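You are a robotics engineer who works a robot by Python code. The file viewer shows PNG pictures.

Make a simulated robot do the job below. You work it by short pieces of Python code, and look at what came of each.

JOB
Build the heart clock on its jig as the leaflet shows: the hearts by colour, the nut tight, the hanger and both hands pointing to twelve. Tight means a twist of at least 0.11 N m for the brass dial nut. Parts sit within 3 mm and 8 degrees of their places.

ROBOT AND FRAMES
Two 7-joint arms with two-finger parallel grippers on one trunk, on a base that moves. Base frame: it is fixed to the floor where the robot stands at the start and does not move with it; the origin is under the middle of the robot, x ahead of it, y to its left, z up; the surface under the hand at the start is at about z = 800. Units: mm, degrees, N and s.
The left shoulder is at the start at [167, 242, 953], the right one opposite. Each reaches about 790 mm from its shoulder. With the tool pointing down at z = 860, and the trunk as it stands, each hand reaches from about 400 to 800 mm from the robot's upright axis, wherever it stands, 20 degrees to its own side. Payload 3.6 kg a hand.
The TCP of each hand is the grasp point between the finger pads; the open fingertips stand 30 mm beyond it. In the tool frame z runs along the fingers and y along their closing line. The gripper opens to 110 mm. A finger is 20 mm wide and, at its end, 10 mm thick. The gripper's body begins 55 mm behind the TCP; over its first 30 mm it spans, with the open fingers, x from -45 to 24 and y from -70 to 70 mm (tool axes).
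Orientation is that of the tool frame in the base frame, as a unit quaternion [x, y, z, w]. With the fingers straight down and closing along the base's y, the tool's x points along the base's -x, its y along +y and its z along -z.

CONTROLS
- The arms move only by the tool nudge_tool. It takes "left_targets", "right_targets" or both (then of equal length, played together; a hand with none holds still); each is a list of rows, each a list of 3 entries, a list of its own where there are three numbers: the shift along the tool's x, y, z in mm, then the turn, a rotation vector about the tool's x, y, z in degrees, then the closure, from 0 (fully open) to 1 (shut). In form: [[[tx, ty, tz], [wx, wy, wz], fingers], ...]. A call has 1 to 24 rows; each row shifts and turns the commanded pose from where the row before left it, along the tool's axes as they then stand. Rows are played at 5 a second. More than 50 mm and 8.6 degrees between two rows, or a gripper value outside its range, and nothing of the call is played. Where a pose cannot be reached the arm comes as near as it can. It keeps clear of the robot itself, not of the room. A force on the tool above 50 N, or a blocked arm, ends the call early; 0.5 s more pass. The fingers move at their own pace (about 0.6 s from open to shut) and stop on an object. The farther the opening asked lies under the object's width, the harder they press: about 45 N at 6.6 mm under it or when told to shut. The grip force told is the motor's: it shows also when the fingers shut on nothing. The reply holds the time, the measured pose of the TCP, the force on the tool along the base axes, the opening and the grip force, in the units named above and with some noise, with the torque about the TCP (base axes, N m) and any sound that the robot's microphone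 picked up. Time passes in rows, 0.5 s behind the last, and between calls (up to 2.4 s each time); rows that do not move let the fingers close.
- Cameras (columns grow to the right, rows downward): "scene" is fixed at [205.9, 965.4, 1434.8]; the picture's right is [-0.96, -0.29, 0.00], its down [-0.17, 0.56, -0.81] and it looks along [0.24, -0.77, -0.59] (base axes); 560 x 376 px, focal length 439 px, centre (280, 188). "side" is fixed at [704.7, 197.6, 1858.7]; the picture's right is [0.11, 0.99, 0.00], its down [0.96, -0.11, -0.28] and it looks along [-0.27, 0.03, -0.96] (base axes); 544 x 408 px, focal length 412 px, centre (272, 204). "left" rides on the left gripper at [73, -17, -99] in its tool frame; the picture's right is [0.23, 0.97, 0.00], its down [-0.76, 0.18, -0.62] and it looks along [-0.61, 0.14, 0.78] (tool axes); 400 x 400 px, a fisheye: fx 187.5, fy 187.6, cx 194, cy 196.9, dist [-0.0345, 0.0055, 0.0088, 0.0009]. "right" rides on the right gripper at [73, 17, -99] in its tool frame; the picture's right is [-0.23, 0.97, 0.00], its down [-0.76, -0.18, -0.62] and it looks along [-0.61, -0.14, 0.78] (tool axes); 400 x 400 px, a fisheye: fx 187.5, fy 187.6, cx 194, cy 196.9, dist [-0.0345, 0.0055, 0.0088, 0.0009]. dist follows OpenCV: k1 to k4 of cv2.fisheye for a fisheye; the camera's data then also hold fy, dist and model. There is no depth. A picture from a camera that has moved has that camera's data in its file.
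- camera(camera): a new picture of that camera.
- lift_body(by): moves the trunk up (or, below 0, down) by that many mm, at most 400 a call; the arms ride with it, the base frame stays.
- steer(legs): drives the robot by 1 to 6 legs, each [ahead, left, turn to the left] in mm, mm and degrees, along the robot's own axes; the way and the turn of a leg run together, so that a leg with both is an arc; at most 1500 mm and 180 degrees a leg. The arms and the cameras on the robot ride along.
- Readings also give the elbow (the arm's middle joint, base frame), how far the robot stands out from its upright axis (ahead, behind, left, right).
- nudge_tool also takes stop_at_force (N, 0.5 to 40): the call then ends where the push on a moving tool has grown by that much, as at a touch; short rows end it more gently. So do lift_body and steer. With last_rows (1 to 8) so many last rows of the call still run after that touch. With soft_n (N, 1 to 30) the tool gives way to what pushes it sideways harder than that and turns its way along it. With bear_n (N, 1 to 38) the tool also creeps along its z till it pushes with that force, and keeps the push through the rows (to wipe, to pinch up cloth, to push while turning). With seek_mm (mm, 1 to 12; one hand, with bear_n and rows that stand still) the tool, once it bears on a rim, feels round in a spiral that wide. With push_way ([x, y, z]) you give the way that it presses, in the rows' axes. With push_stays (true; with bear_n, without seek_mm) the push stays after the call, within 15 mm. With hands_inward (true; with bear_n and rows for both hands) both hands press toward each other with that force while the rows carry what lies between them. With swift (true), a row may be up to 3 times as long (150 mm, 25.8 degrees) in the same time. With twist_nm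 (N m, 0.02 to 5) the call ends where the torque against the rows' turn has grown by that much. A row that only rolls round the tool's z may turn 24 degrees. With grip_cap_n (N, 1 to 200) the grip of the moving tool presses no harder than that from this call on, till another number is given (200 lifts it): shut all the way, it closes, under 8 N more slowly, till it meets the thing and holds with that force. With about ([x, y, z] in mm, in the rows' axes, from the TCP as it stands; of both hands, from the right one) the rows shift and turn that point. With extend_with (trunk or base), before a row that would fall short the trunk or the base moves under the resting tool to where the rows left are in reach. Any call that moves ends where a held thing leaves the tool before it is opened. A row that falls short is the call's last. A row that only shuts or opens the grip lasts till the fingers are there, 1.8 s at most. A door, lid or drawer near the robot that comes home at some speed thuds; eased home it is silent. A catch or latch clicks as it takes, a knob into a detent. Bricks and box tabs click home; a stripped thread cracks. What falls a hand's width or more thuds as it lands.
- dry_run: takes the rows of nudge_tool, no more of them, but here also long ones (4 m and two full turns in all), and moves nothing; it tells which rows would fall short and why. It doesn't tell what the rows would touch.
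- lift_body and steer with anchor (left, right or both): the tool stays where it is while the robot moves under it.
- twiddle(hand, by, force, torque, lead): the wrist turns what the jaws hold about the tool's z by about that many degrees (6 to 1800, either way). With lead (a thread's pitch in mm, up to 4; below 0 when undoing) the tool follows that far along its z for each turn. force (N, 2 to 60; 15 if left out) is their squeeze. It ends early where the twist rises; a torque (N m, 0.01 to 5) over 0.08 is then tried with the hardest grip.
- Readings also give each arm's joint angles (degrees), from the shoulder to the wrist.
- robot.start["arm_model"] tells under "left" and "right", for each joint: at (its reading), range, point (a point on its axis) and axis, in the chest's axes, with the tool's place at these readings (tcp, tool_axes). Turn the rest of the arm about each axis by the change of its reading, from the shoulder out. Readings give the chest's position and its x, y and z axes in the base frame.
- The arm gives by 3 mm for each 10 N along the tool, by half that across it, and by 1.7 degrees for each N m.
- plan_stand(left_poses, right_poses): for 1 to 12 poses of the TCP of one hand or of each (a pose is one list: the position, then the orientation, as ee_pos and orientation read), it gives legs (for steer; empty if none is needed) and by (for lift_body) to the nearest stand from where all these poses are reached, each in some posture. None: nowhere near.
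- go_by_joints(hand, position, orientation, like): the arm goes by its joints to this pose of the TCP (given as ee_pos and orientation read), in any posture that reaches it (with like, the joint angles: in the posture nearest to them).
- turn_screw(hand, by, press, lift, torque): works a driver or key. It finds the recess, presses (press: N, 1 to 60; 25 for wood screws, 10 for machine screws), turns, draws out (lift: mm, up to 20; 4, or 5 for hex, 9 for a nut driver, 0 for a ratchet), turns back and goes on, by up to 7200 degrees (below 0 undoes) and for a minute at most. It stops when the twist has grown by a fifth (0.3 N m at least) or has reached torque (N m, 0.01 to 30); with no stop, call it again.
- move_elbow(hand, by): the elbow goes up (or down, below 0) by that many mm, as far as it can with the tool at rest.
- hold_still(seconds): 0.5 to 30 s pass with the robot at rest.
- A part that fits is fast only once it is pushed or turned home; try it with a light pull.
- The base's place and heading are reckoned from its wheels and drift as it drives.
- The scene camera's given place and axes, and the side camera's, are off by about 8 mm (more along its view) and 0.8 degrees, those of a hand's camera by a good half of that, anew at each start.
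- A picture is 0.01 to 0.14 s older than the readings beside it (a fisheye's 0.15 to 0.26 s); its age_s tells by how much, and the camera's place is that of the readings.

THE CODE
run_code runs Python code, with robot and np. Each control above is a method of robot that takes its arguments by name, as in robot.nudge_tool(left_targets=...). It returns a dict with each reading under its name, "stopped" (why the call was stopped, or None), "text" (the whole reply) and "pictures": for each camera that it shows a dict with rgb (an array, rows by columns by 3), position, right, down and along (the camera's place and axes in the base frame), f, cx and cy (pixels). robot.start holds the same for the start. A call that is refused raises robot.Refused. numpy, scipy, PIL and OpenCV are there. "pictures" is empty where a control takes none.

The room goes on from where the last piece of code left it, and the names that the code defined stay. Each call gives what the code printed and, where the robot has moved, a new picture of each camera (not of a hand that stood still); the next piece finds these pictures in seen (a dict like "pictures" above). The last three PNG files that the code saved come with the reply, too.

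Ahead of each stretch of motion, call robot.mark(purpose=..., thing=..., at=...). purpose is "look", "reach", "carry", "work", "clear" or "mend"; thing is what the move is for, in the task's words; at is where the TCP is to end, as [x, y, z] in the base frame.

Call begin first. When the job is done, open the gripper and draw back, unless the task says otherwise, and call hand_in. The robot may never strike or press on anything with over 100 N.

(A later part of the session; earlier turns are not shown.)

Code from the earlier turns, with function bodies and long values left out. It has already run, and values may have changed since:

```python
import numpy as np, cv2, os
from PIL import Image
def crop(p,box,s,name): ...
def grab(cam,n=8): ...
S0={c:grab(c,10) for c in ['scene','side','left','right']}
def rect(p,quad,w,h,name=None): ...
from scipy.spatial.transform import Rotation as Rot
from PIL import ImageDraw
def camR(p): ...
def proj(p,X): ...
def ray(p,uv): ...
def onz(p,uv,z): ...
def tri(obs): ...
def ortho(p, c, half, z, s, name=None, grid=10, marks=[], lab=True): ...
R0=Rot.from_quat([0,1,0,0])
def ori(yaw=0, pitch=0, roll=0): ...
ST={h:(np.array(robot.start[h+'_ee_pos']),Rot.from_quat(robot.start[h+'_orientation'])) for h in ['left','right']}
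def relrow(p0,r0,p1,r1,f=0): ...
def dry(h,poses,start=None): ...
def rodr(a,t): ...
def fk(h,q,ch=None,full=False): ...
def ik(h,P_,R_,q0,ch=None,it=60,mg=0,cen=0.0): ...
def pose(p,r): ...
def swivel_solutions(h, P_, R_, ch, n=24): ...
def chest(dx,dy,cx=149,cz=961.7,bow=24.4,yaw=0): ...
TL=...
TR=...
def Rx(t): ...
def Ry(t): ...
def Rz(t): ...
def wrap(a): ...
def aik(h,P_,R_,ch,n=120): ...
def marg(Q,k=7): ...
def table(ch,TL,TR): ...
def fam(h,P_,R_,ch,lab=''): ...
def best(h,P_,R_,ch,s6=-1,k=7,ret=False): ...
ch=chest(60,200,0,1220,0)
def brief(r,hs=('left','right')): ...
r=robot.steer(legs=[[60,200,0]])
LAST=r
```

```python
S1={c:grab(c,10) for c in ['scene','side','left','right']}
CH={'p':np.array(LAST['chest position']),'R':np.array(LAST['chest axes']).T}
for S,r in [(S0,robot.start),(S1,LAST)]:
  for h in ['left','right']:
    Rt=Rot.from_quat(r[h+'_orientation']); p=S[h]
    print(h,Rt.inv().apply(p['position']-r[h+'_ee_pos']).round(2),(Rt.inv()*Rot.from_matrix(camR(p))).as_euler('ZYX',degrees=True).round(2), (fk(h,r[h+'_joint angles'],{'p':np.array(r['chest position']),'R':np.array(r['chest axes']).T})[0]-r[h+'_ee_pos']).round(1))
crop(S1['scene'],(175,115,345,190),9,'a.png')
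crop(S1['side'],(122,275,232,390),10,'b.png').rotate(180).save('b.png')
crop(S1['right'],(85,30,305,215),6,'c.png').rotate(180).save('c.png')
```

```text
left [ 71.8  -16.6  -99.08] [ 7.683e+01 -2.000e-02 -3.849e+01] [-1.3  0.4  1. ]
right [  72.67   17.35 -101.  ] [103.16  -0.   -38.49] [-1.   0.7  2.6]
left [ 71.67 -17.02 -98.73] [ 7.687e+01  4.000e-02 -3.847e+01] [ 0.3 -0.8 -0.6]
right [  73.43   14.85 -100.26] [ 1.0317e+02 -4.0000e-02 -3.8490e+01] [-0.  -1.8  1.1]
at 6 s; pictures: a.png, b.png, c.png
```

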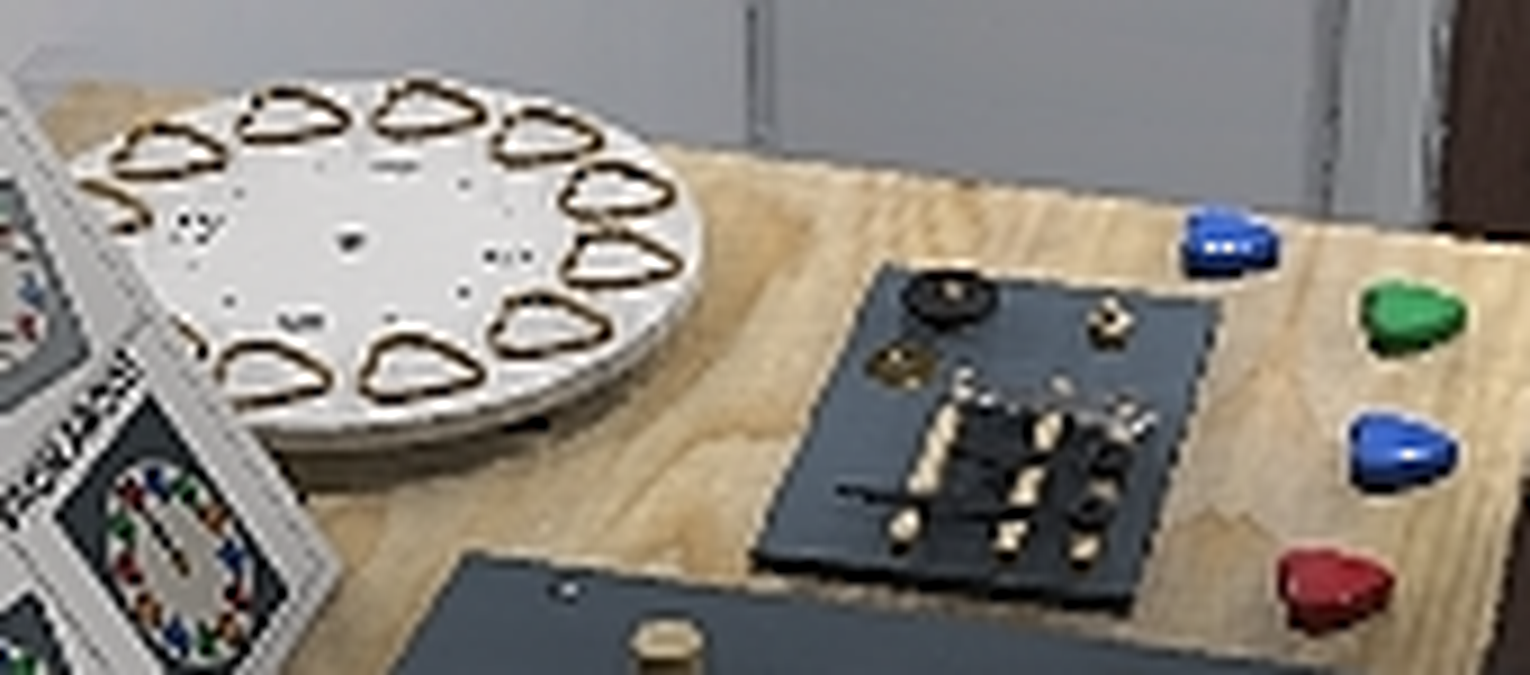

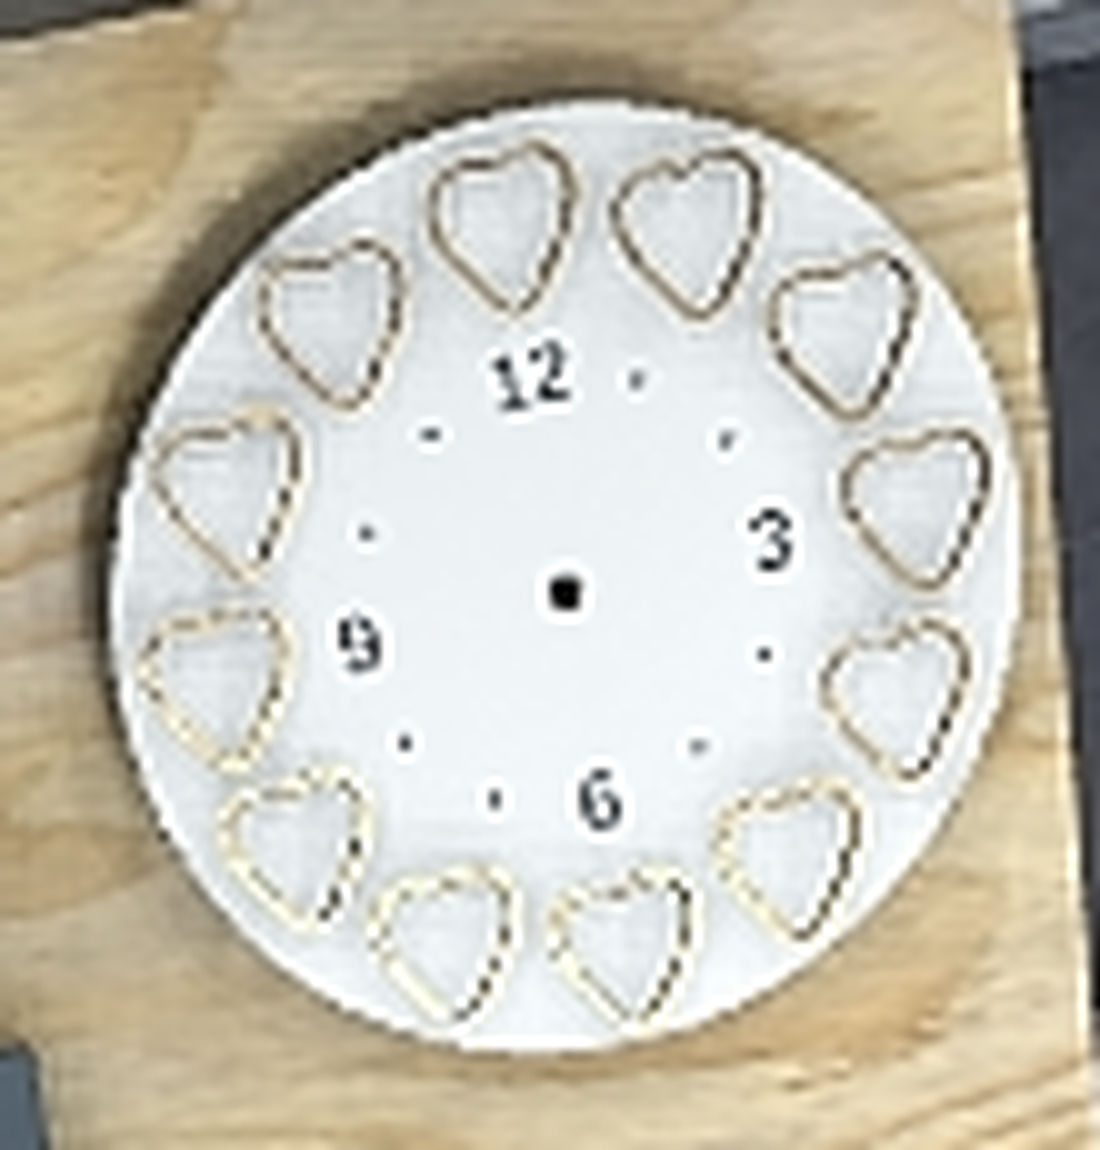

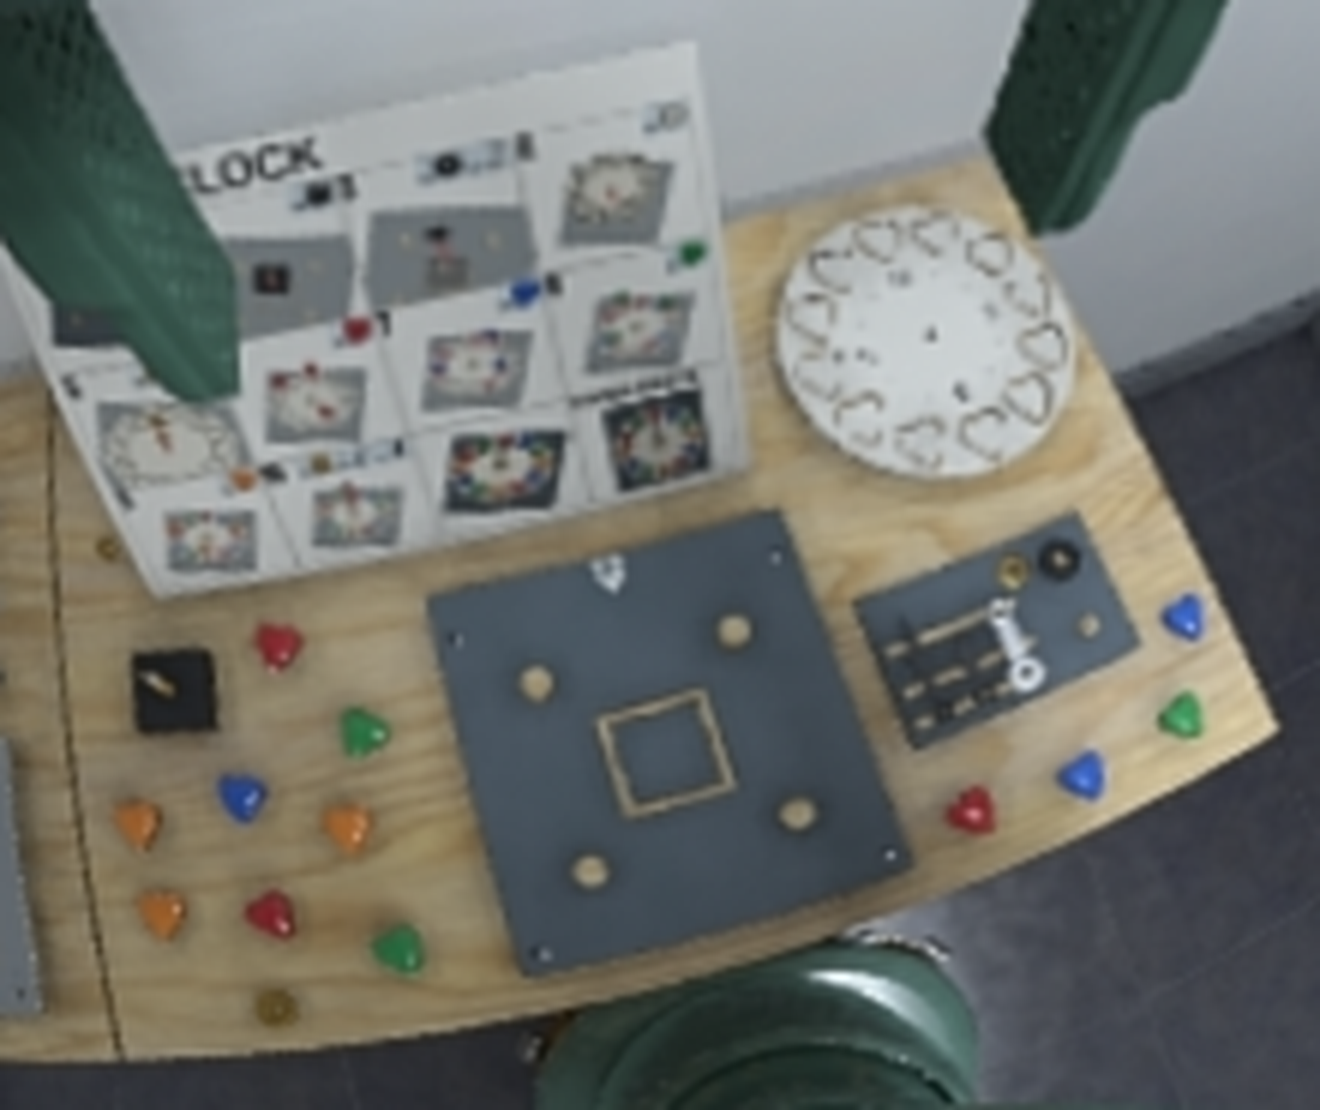

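```python
for h,P_,R_ in [('left',(470,525,1000),ori(0)),('right',(440,0,1000),ori(3))]:
    q0=np.array(LAST[h+'_joint angles'])
    for s6 in (-1,1):
        q1,e,m=best(h,P_,R_,CH,s6=s6,k=6,ret=True); print(h,s6,q1.round(),e.round(),m)
        for t in np.linspace(0,1,9):
            p,R,pts,_=fk(h,q0+(q1-q0)*t,full=True); print('    ',p.round(),R[:,2].round(2),pts[3].round())
```

```text
left -1 [  49.   60.  -38.  117.  124. -135.   94.] [ 249.  697. 1118.] 27.255269890341253
     [ 391.  674. 1387.] [-0.  0. -1.] [ 355.  426. 1432.]
     [ 293.  765. 1385.] [-0.38  0.3  -0.88] [ 384.  469. 1389.]
     [ 214.  821. 1458.] [-0.69  0.58 -0.42] [ 401.  509. 1339.]
     [ 207.  805. 1590.] [-0.73  0.61  0.3 ] [ 404.  548. 1286.]
     [ 312.  703. 1689.] [-0.31  0.27  0.91] [ 393.  583. 1235.]
     [ 485.  559. 1645.] [ 0.38 -0.26  0.89] [ 370.  616. 1190.]
     [ 606.  456. 1436.] [ 0.79 -0.59  0.16] [ 336.  646. 1153.]
     [ 587.  450. 1176.] [ 0.57 -0.47 -0.68] [ 294.  673. 1129.]
     [ 469.  525. 1001.] [ 0.  0. -1.] [ 248.  697. 1118.]
left 1 [  73.   68.  -70.  117. -135.  113. -170.] [ 251.  714. 1182.] 27.255269890341253
     [ 391.  674. 1387.] [-0.  0. -1.] [ 355.  426. 1432.]
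     [ 260.  703. 1402.] [-0.39  0.01 -0.92] [ 374.  473. 1404.]
     [ 172.  648. 1449.] [-0.66 -0.21 -0.72] [ 385.  517. 1370.]
     [ 169.  546. 1493.] [-0.67 -0.53 -0.52] [ 386.  557. 1333.]
     [ 247.  446. 1494.] [-0.44 -0.77 -0.45] [ 378.  595. 1294.]
     [ 363.  389. 1427.] [-0.14 -0.82 -0.55] [ 361.  630. 1257.]
     [ 462.  390. 1300.] [ 0.06 -0.65 -0.76] [ 333.  662. 1224.]
     [ 502.  443. 1146.] [ 0.1  -0.34 -0.93] [ 296.  690. 1198.]
     [ 469.  525. 1001.] [ 0. -0. -1.] [ 250.  715. 1183.]
right -1 [ 122.   43. -129.  126.  115.  -74.   93.] [ 347. -242. 1319.] 18.245890748014006
     [ 443.  223. 1413.] [ 0.05 -0.   -1.  ] [ 2.950e+02 -1.000e+00  1.483e+03]
     [ 458.  243. 1376.] [-0.06  0.25 -0.97] [ 315.  -33. 1472.]
     [ 464.  275. 1357.] [-0.17  0.57 -0.81] [ 332.  -65. 1457.]
     [ 483.  297. 1357.] [-0.17  0.84 -0.52] [ 345.  -96. 1439.]
     [ 533.  290. 1349.] [ 0.05  0.96 -0.26] [ 355. -128. 1418.]
     [ 593.  247. 1296.] [ 0.39  0.89 -0.23] [ 360. -159. 1395.]
     [ 615.  171. 1192.] [ 0.59  0.65 -0.49] [ 360. -188. 1371.]
     [ 560.   83. 1074.] [ 0.45  0.32 -0.84] [ 356. -216. 1345.]
     [ 439.   -0. 1000.] [ 0.  0. -1.] [ 347. -243. 1320.]
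right 1 [ 122.   43. -129.  126. -106.   74. -128.] [ 347. -242. 1319.] 18.245890748014006
     [ 443.  223. 1413.] [ 0.05 -0.   -1.  ] [ 2.950e+02 -1.000e+00  1.483e+03]
     [ 486.  182. 1371.] [ 0.09 -0.07 -0.99] [ 315.  -33. 1472.]
     [ 519.  142. 1324.] [ 0.12 -0.13 -0.98] [ 332.  -65. 1457.]
     [ 541.  104. 1271.] [ 0.14 -0.18 -0.97] [ 345.  -96. 1439.]
     [ 550.   70. 1214.] [ 0.14 -0.2  -0.97] [ 355. -128. 1418.]
     [ 544.   41. 1155.] [ 0.13 -0.19 -0.97] [ 360. -159. 1395.]
     [ 523.   19. 1098.] [ 0.11 -0.16 -0.98] [ 360. -188. 1371.]
     [ 488.    5. 1045.] [ 0.07 -0.09 -0.99] [ 356. -216. 1345.]
     [ 439.   -0. 1000.] [ 0.  0. -1.] [ 347. -243. 1320.]
at 6 s; pictures: none, as the robot has not moved
```

```python
VIEWS=[]
def snap(h,n=6,tag='',frame=1):
    p=grab(h,n); p['cam']=h; p['tag']=tag; p['frame']=frame; p['read']={k:v for k,v in LAST.items() if k not in('pictures','text')}; p['id']=len(VIEWS); VIEWS.append(p); return p
for S,fr,r in [(S0,0,robot.start),(S1,1,LAST)]:
    for h in ['left','right']:
        p=S[h]; p['cam']=h;p['tag']='S%d'%fr;p['frame']=fr;p['read']={k:v for k,v in r.items() if k not in('pictures','text')};p['id']=len(VIEWS);VIEWS.append(p)
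robot.mark(purpose='reach',thing='hanger',at=[440,0,990])
q1=best('right',(440,0,990),ori(3),CH,s6=1,k=6,ret=True)[0]
r=robot.go_by_joints(hand='right',position=[440,0,990],orientation=list(ori(3).as_quat()),like=[95,50,-112,122,-122,80,-130]); LAST=r; brief(r)
robot.mark(purpose='reach',thing='clock movement',at=[480,525,990])
try:
    r=robot.go_by_joints(hand='left',position=[480,525,990],orientation=list(ori(0).as_quat()),like=[65,60,-65,114,115,-115,85]); LAST=r; brief(r); print(r['text'])
except robot.Refused as e: print('refused',e)
```

```text
t=8.5 stopped=None
 left p=[392.7, 675.1, 1388.1] ypr=[0.2 0.1 0.1] F=[-0.4, -0.1, 0.3] T=[-0.01, -0.01, -0.01] w=109.9 gf=0.1 q=[135, -7, 71, 78, -16, 158, 24]
 right p=[440.9, 0.9, 990.4] ypr=[ 3.2  0.1 -0.1] F=[0.3, -0.3, -0.4] T=[0.03, -0.01, 0.05] w=109.8 gf=0.0 q=[106, 48, -111, 125, -119, 89, -133]
t=14.4 stopped=None
 left p=[479.8, 525.3, 990.4] ypr=[ 0.2  0.  -0.1] F=[-0.1, 0.3, 0.1] T=[0.01, 0.03, 0.04] w=109.9 gf=0.0 q=[66, 65, -62, 114, 117, -116, 84]
 right p=[440.5, 0.7, 990.9] ypr=[ 3.2  0.2 -0.1] F=[0.3, -0.1, 0.5] T=[0.01, -0.02, 0.02] w=109.8 gf=0.0 q=[105, 49, -110, 125, -120, 90, -134]
time_s: 14.4
left_ee_pos: [479.8, 525.3, 990.4]
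left_orientation: [-0.002, 1.0, -0.001, 0.0]
left_force: [-0.1, 0.3, 0.1]
left_ft_torque: [0.01, 0.03, 0.04]
left_grip_width: 109.9
left_grip_force: 0.0
left_joint angles: [65.8, 65.3, -62.4, 113.9, 117.1, -115.8, 83.8]
left_elbow: [257.2, 709.8, 1162.4]
right_ee_pos: [440.5, 0.7, 990.9]
right_orientation: [-0.028, 1.0, -0.001, -0.002]
right_force: [0.3, -0.1, 0.5]
right_ft_torque: [0.01, -0.02, 0.02]
right_grip_width: 109.8
right_grip_force: 0.0
right_joint angles: [104.7, 48.6, -110.0, 125.0, -119.9, 90.4, -134.0]
right_elbow: [345.1, -264.5, 1252.5]
trunk travel left (down, up): [-345.0, 418.0]
robot x, y, heading: [58.2, 195.9, -0.1]
stands out: [475.0, 314.0, 588.0, 528.0]
chest position: [98.7, 194.9, 1231.8]
chest axes: [[0.9939, 0.0024, -0.1104], [-0.0025, 1.0, -0.0001], [0.1104, 0.0004, 0.9939]]
at 14 s; pictures: scene, right, left, side
```

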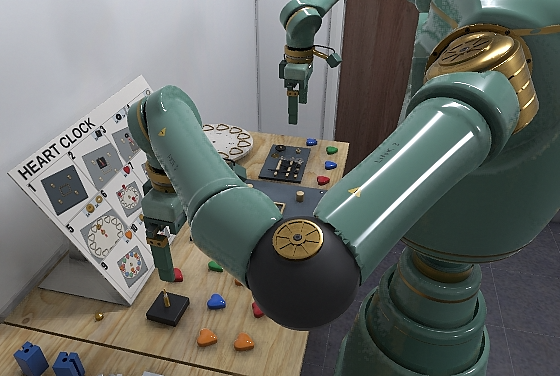

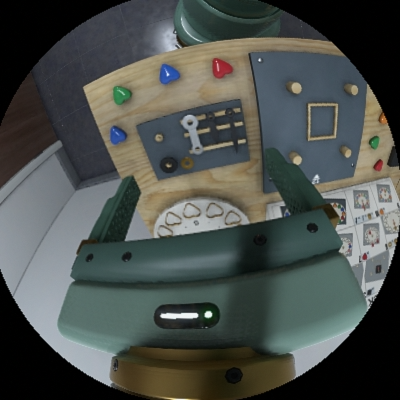

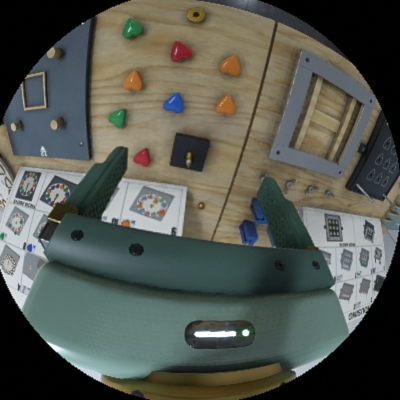

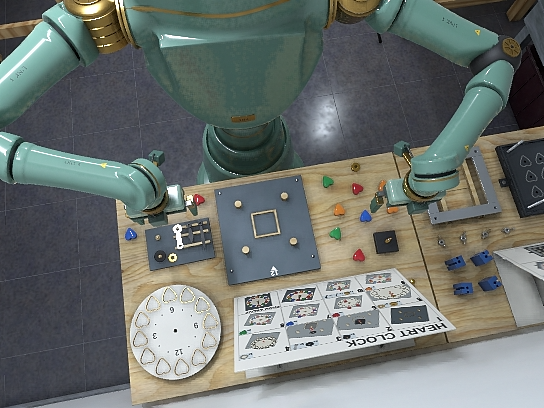

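```python
vl=snap('left',10,'hov');vr=snap('right',10,'hov')
S2={c:grab(c,4) for c in ['scene','side']}
for p in (vl,vr):
    h=p['cam'];r=p['read'];Rt=Rot.from_quat(r[h+'_orientation'])
    print(h,Rt.inv().apply(p['position']-r[h+'_ee_pos']).round(2),(Rt.inv()*Rot.from_matrix(camR(p))).as_euler('ZYX',degrees=True).round(2))
ortho(vl,(490,460),(200,220),800,3,'a.png',50)
ortho(vr,(520,60),(200,250),800,3,'b.png',50)
crop(vl,(30,110,370,330),4.5,'c.png')
```

```text
left [ 71.37 -17.51 -96.96] [ 77.01   0.13 -38.65]
right [ 74.67  16.6  -97.83] [ 1.0312e+02 -1.0000e-02 -3.8520e+01]
at 14 s; pictures: a.png, b.png, c.png
```

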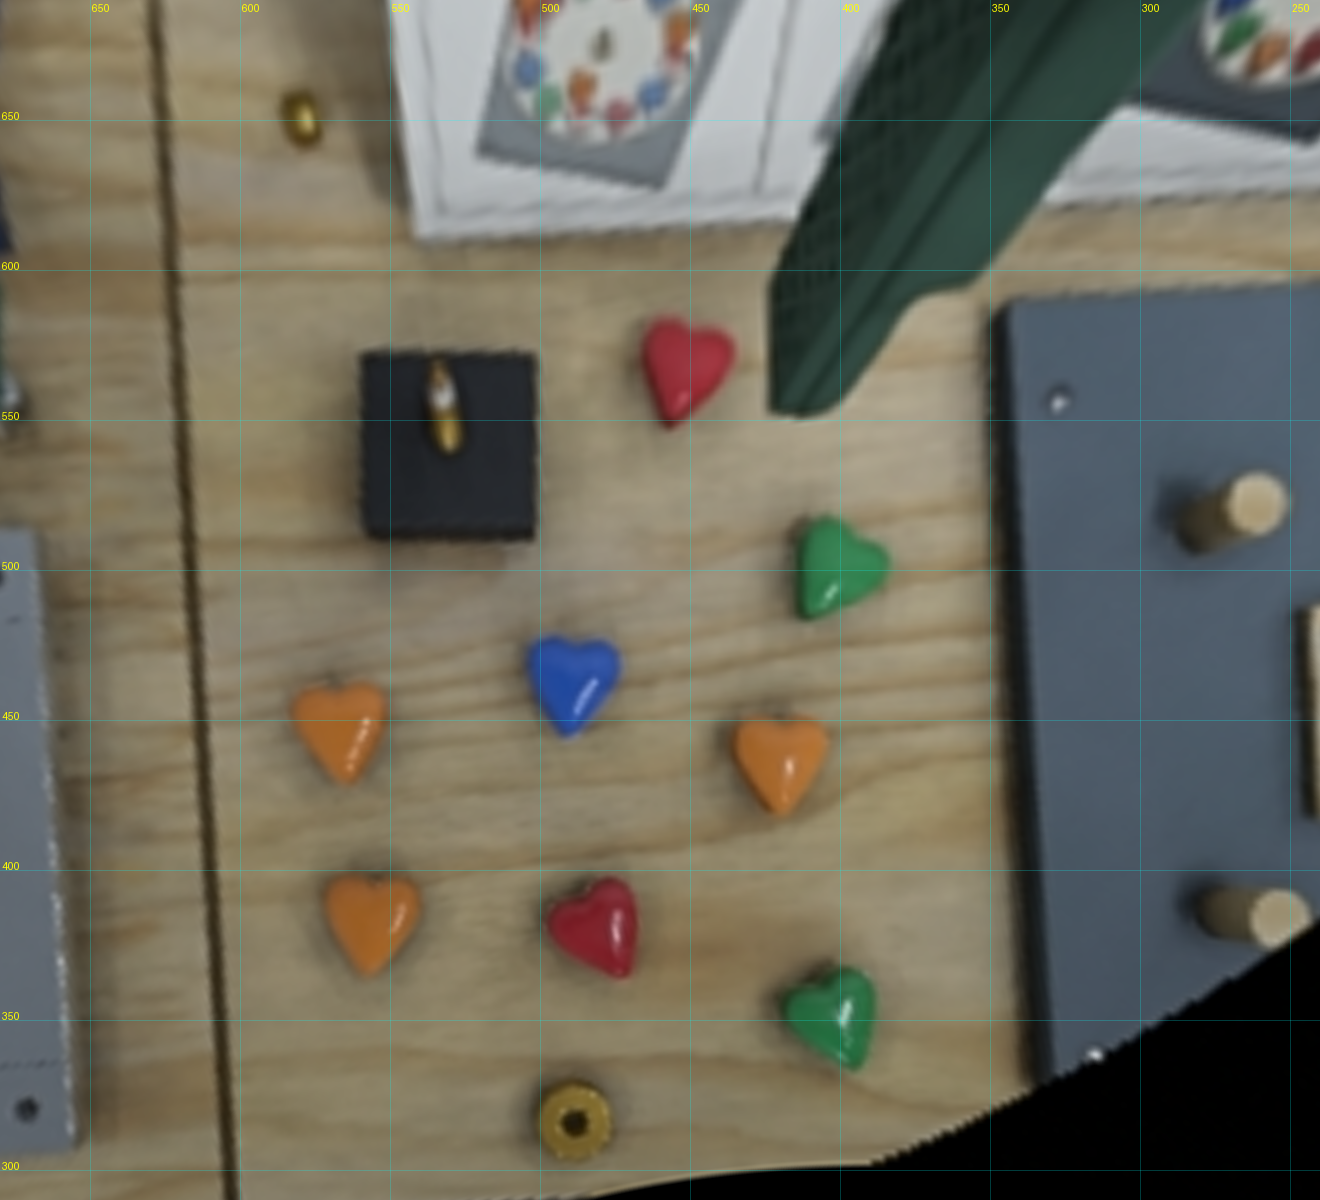

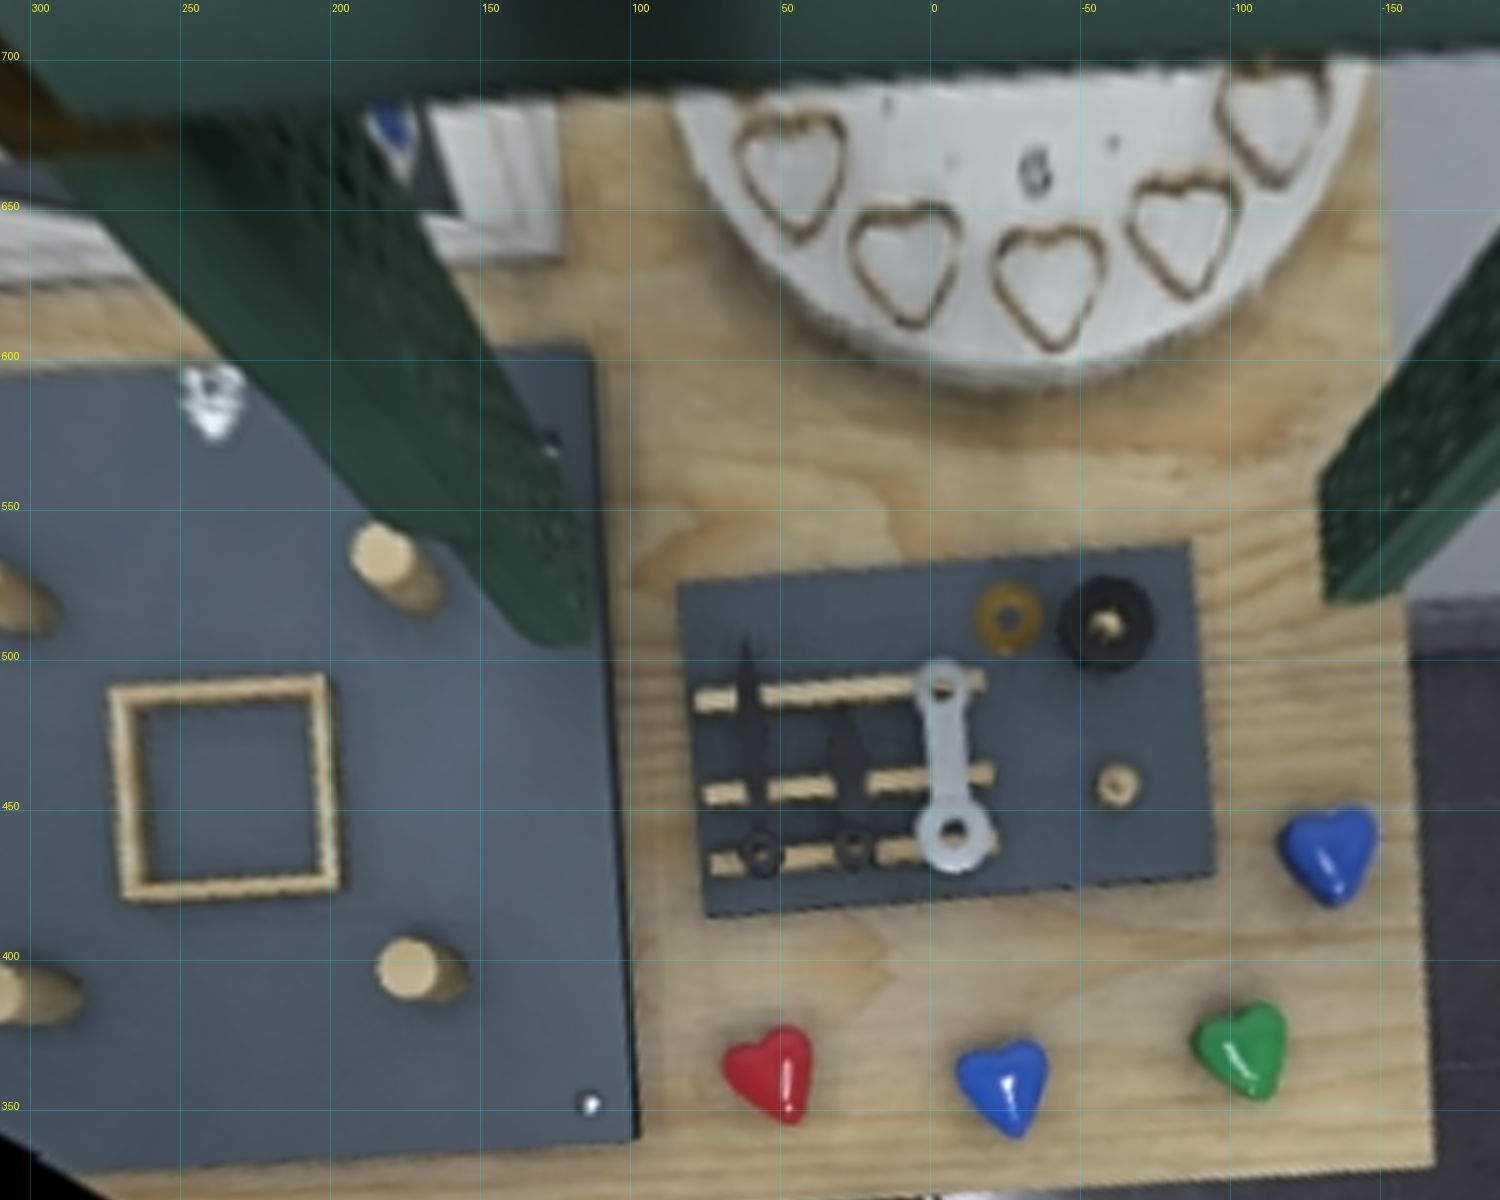

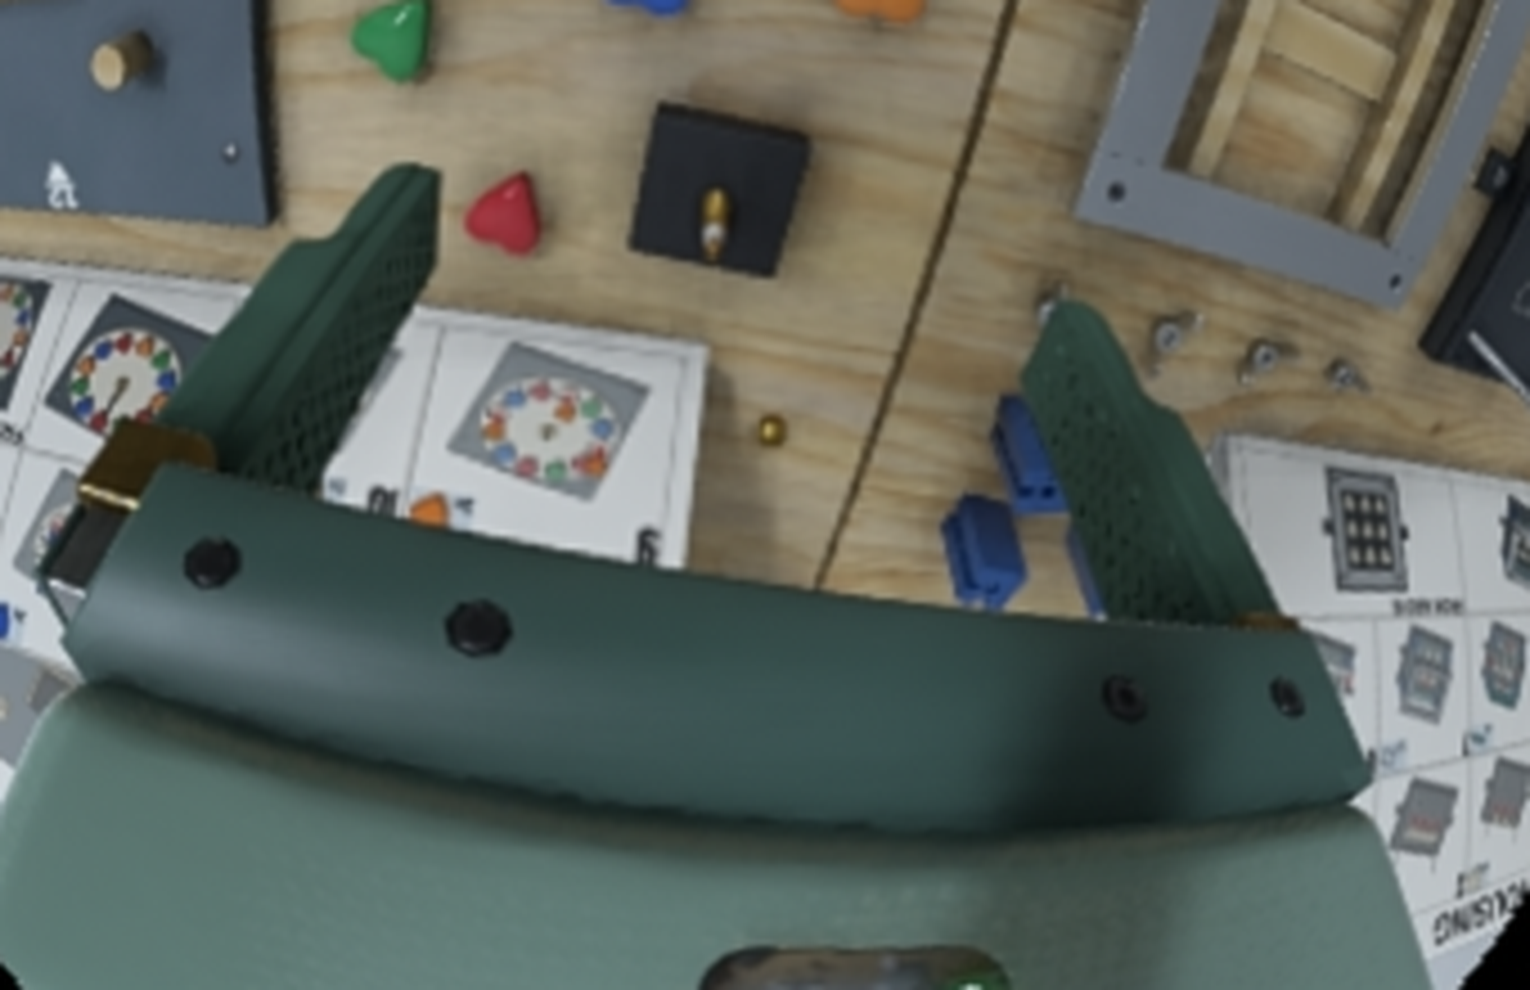

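```python
def mount(h):
    sg=1 if h=='right' else -1
    pos=np.array([73.,17*sg,-99]); al=np.array([-0.6064,-0.1415*sg,0.7825]); ri=np.array([-0.2272*sg,0.9738,0]); al/=np.linalg.norm(al); ri-=al*(ri@al); ri/=np.linalg.norm(ri)
    return pos,np.array([ri,np.cross(al,ri),al]).T
HE={h:mount(h) for h in ['left','right']}; HE0={h:mount(h) for h in ['left','right']}
def setpose(p,pos,R):
    q=dict(p); q['position']=np.array(pos,float); q['right'],q['down'],q['along']=np.array(R).T; return q
def intool(p): return setpose(p,*HE[p['cam']])
def overlay(p,box,s,lines,name=None,cols=None,gam=1.0):
    rgb=p['rgb'] if gam==1 else (255*(p['rgb']/255.)**gam).astype(np.uint8)
    x0,y0,x1,y1=box; W,H=int((x1-x0)*s),int((y1-y0)*s)
    u=(x0+(np.arange(W)+.5)/s-.5).astype(np.float32); v=(y0+(np.arange(H)+.5)/s-.5).astype(np.float32)
    im=Image.fromarray(cv2.remap(rgb,*np.meshgrid(u,v),cv2.INTER_CUBIC)); d=ImageDraw.Draw(im,'RGBA')
    for i,L in enumerate(lines):
        uv=(proj(p,np.atleast_2d(L))+.5-[x0,y0])*s; c=(cols[i] if cols else (255,0,255,220))
        if len(uv)==1: a,b=uv[0]; d.line([a-5,b,a+5,b],fill=c); d.line([a,b-5,a,b+5],fill=c)
        else: d.line([tuple(t) for t in uv],fill=c)
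    for x in range(int(np.ceil(x0/10))*10,int(x1),10): d.line([(x+.5-x0)*s,0,(x+.5-x0)*s,6],fill=(255,255,0,255)); d.text(((x+.5-x0)*s+2,4),str(x),fill=(255,255,0,255))
    for y in range(int(np.ceil(y0/10))*10,int(y1),10): d.line([0,(y+.5-y0)*s,6,(y+.5-y0)*s],fill=(255,255,0,255)); d.text((8,(y+.5-y0)*s-5),str(y),fill=(255,255,0,255))
    if name: im.save(name)
    return im
def dens(pts,step=2):
    pts=np.array(pts,float);o=[]
    for a,b in zip(pts[:-1],pts[1:]):
        n=max(1,int(np.linalg.norm(b-a)/step)); o+=list(a+(b-a)*np.arange(n)[:,None]/n)
    return np.array(o+[pts[-1]])
def fingers(w): return [dens([[10,s*w/2,-20],[10,s*w/2,30],[-10,s*w/2,30],[-10,s*w/2,-20]]) for s in (1,-1)]
def side_by(ims,name,vert=False):
    if vert:
        o=Image.new('RGB',(max(i.width for i in ims),sum(i.height for i in ims)));y=0
        for i in ims: o.paste(i,(0,y)); y+=i.height
    else:
        o=Image.new('RGB',(sum(i.width for i in ims),max(i.height for i in ims)));x=0
        for i in ims: o.paste(i,(x,0)); x+=i.width
    if name: o.save(name)
    return o
side_by([overlay(intool(vl),(85,135,145,205),12,fingers(110),gam=.7),overlay(intool(vl),(245,160,305,230),12,fingers(110),gam=.7)],'a.png')
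side_by([overlay(intool(VIEWS[3]),(95,160,155,230),12,fingers(110),gam=.7),overlay(intool(vr),(250,135,310,205),12,fingers(110),gam=.7)],'b.png')
```

```text
at 14 s; pictures: a.png, b.png
```

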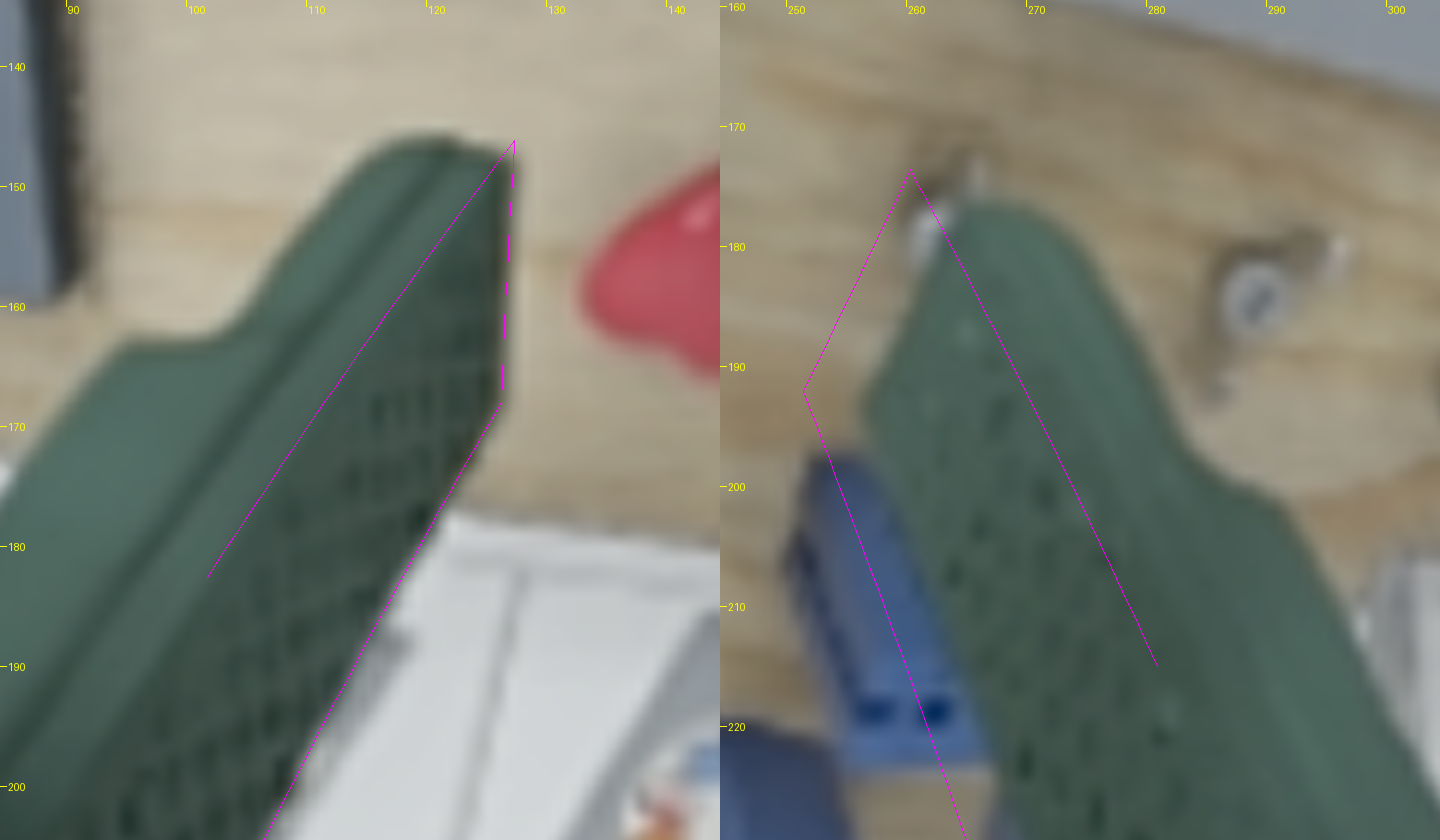

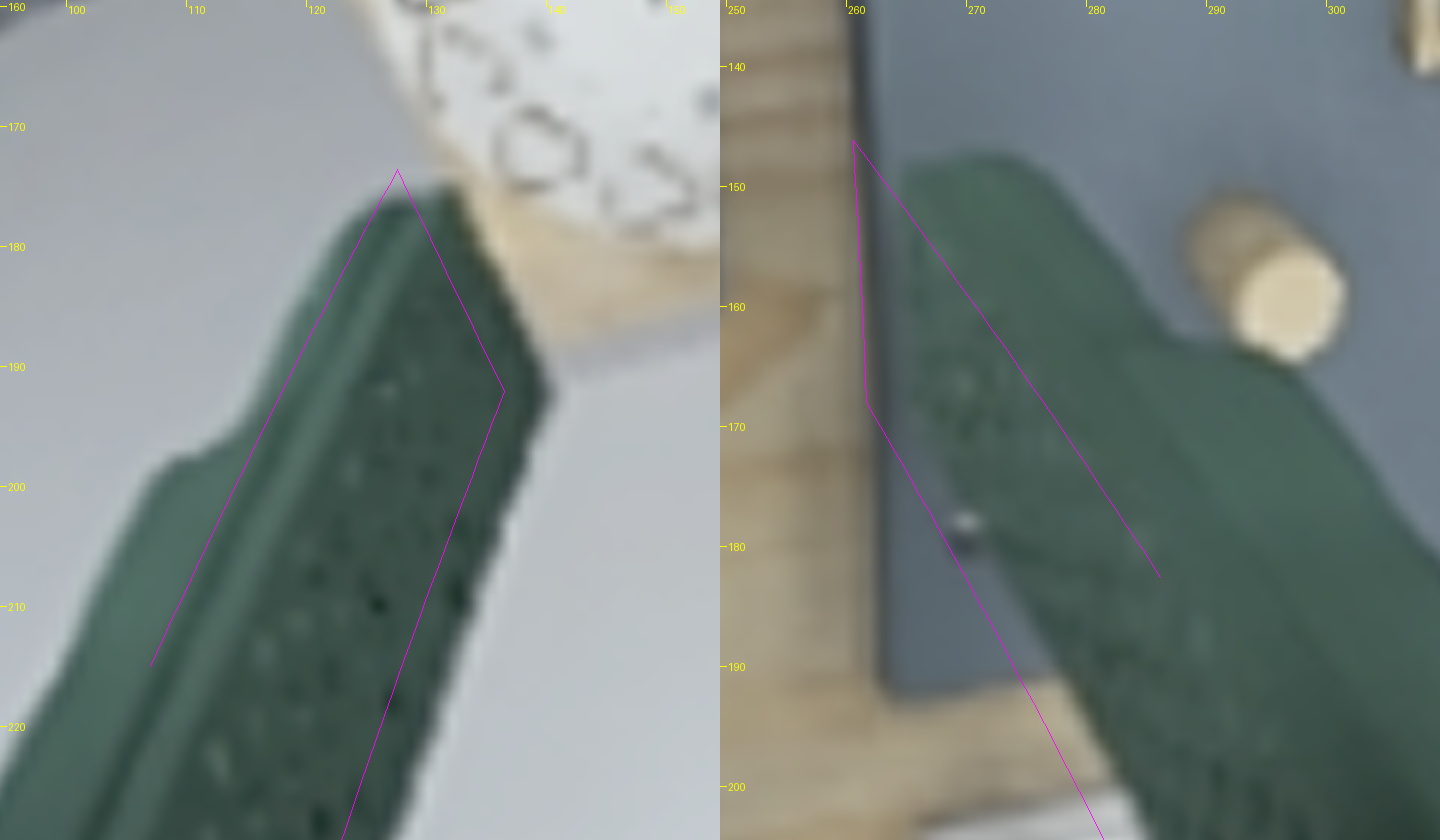

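```python
from scipy.ndimage import gaussian_filter as gf, map_coordinates as mc, binary_erosion, binary_dilation
from scipy.sparse import lil_matrix
ZT=800.0
GX=np.arange(285,730,1.0); GY=np.arange(-170,740,1.0)
def cur(p): return setpose(p,*p['pose']) if 'pose' in p else p
def inbox(X,Y,c,hx,hy,yaw):
    a=np.radians(yaw);u=(X-c[0])*np.cos(a)+(Y-c[1])*np.sin(a);v=-(X-c[0])*np.sin(a)+(Y-c[1])*np.cos(a);return (abs(u)<hx)&(abs(v)<hy)
XX,YY=np.meshgrid(GX,GY,indexing='ij')
TABLE=~inbox(XX,YY,(463,222),140,132,3.4)&~inbox(XX,YY,(476,-5),66,96,3.4)&(XX>322-0.06*YY+6)&(YY>-160+0.05*(XX-330))&~((XX>625-0.05*(YY-330))&(YY>105)&(YY<560))&(np.hypot(XX-700,YY+32)>125)&(YY<650+0.05*(XX-300))
def woodmask(p):
    if 'wm' not in p:
        f=cv2.GaussianBlur(p['f32'],(0,0),0.7)+1; r,g,b=f[...,0],f[...,1],f[...,2]
        m=(r>b*1.06)&(r>g*1.0)&(r<g*1.42)&(r<b*2.25)&(r>25)
        m=cv2.morphologyEx(m.astype(np.uint8),cv2.MORPH_OPEN,np.ones((2,2),np.uint8))
        m=cv2.erode(m,np.ones((5,5),np.uint8)); 
        if p.get('model')=='fisheye':
            v,u=np.mgrid[:400,:400]; m=m*(np.hypot(u-200,v-200)<192)*(v<250)
        p['wm']=m.astype(np.float32); p['lg']=np.log(p['f32'].mean(2)+8).astype(np.float32)
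    return p['wm']
def wortho(p):
    q=cur(p); m=woodmask(p); uv=proj(q,np.stack([XX,YY,np.full_like(XX,ZT)],-1)).astype(np.float32)
    g=cv2.remap(p['lg'],uv[...,0],uv[...,1],cv2.INTER_CUBIC); mm=(cv2.remap(m,uv[...,0],uv[...,1],cv2.INTER_LINEAR)>.99)&TABLE
    J=np.abs(np.gradient(uv[...,0],axis=0)*np.gradient(uv[...,1],axis=1)-np.gradient(uv[...,0],axis=1)*np.gradient(uv[...,1],axis=0))
    return g,mm,1/np.sqrt(J+1e-6)
def gb(a,s): return cv2.GaussianBlur(a.astype(np.float32),(0,0),s)
def match(pa,pb,oa=None,ob=None,W=20,s0=None):
    ga,ma,ra=oa or wortho(pa); gb_,mb,rb=ob or wortho(pb); m=ma&mb&(np.maximum(ra,rb)<5); out=[]
    if m.sum()<1500: return out
    A_,B_=np.median(ra[m]),np.median(rb[m]); s=s0 or 0.75*max(A_,B_); mf=m.astype(np.float32)
    def hp(g,r): 
        s1=np.sqrt(max(s*s-(0.5*r)**2,.3)); return gb(g*mf,s1)/(gb(mf,s1)+1e-4)-gb(g*mf,s*2+4)/(gb(mf,s*2+4)+1e-4)
    a,b=hp(ga,A_),hp(gb_,B_); m=binary_erosion(m,iterations=2); ax,ay=np.gradient(a); qa,qb=cur(pa),cur(pb)
    for i in range(W,len(GX)-W,W+8):
        for j in range(W,len(GY)-W,W+8):
            k=m[i-W:i+W,j-W:j+W]
            if k.mean()<.5: continue
            I,J=np.nonzero(k); I=I+i-W;J=J+j-W; t=a[I,J]; t=t-t.mean(); G=np.c_[ax[I,J],ay[I,J]]; G=G-G.mean(0); H=G.T@G; d=np.zeros(2)
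            for it in range(8):
                u=mc(b,[I+d[0],J+d[1]],order=1); u=u-u.mean(); u=u*t.std()/(u.std()+1e-9)
                st=np.linalg.solve(H+np.eye(2)*np.trace(H)*.003,G.T@(t-u)); d+=np.clip(st,-2,2)
                if np.abs(st).max()<.01: break
            cc=(t@u)/(t@t)
            if cc<.6 or np.abs(d).max()>7: continue
            C=np.linalg.inv(H)*((t-u)**2).mean()*(6*s*s)+np.eye(2)*(0.06*max(A_,B_))**2
            X=np.array([GX[0]+I.mean(),GY[0]+J.mean(),ZT])
            out.append((proj(qa,X),proj(qb,X+[d[0],d[1],0]),np.linalg.cholesky(np.linalg.inv(C)).T,d,cc,X))
    return out
for c in ['scene','side']:
    p=S1[c]; p['cam']=c;p['tag']=c;p['frame']=1;p['id']=len(VIEWS);VIEWS.append(p)
ims=[]
for i in (4,5,0,7):
    g,m,r=wortho(VIEWS[i]); mf=m.astype(np.float32); hpv=(g-gb(g*mf,8)/(gb(mf,8)+1e-4))*mf
    ims.append(Image.fromarray(np.clip(128+900*hpv,0,255).astype(np.uint8)[::-1,::-1]).convert('RGB'))
side_by([side_by(ims[:2],None),side_by(ims[2:],None)],'a.png',True)
```

```text
at 14 s; pictures: a.png
```

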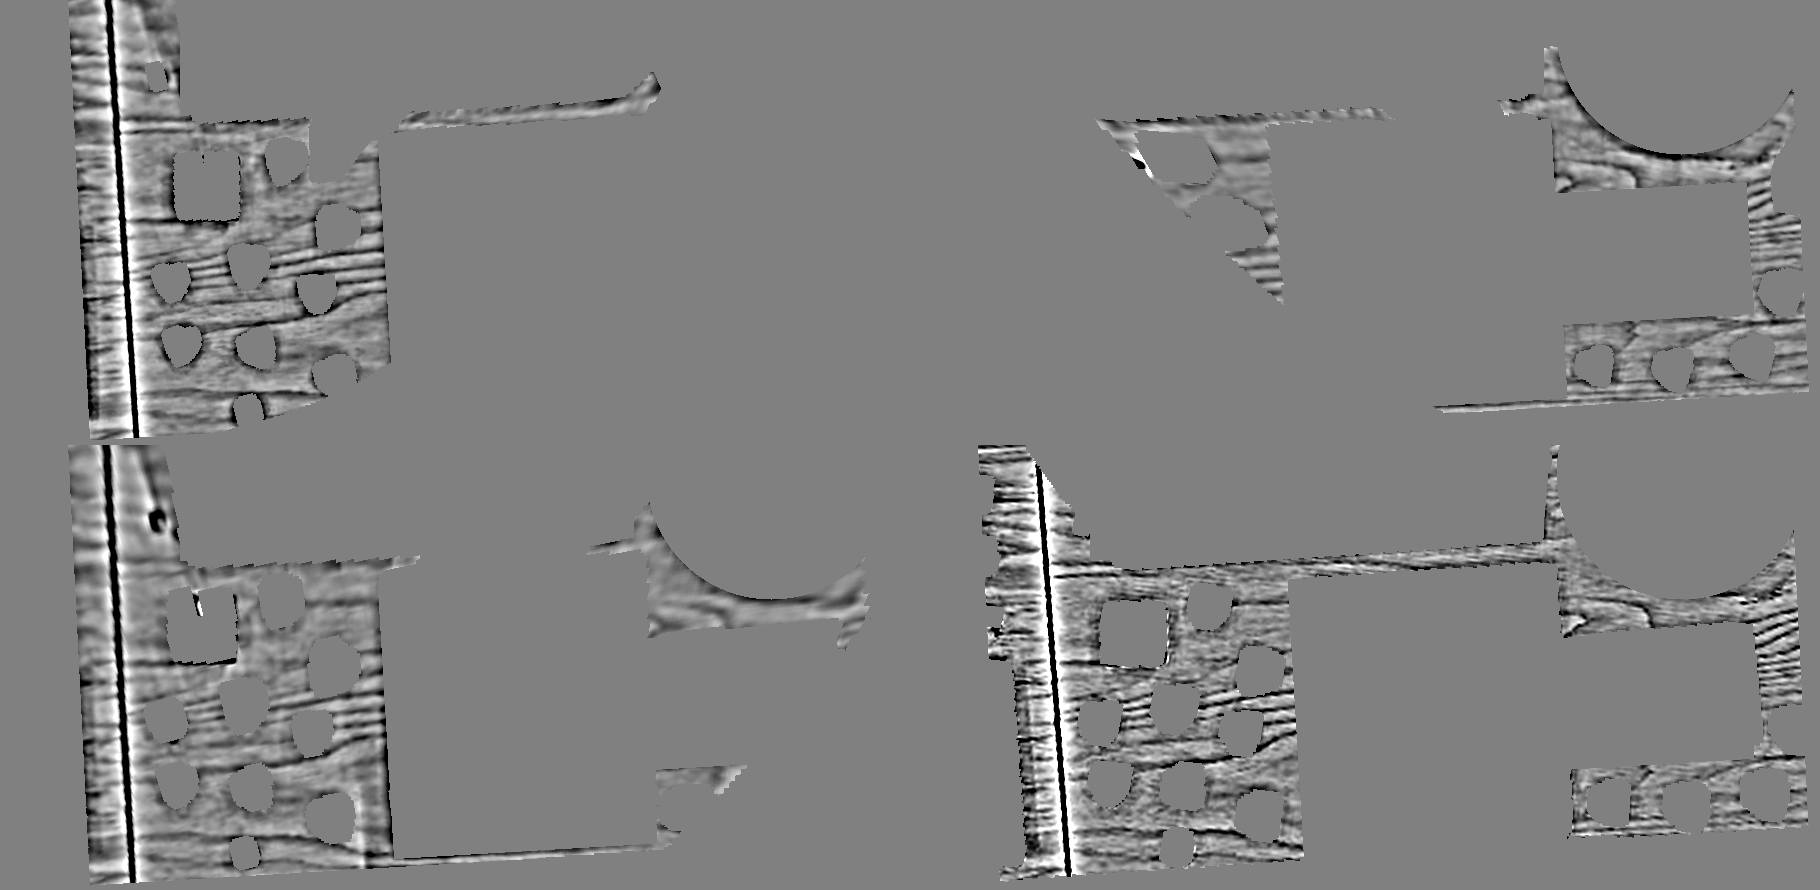

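```python
side_by([ortho(vl,(405,450),(70,80),808,6,None,10),ortho(vr,(365,10),(70,60),808,6,None,10)],'a.png')
ortho(vr,(478,-5),(65,95),814,8,'b.png',10)
side_by([overlay(vl,(165,125,215,180),14,[],gam=.7),overlay(S2['scene'],(140,282,195,332),14,[],gam=.7)],'c.png')
```

```text
at 14 s; pictures: a.png, b.png, c.png
```

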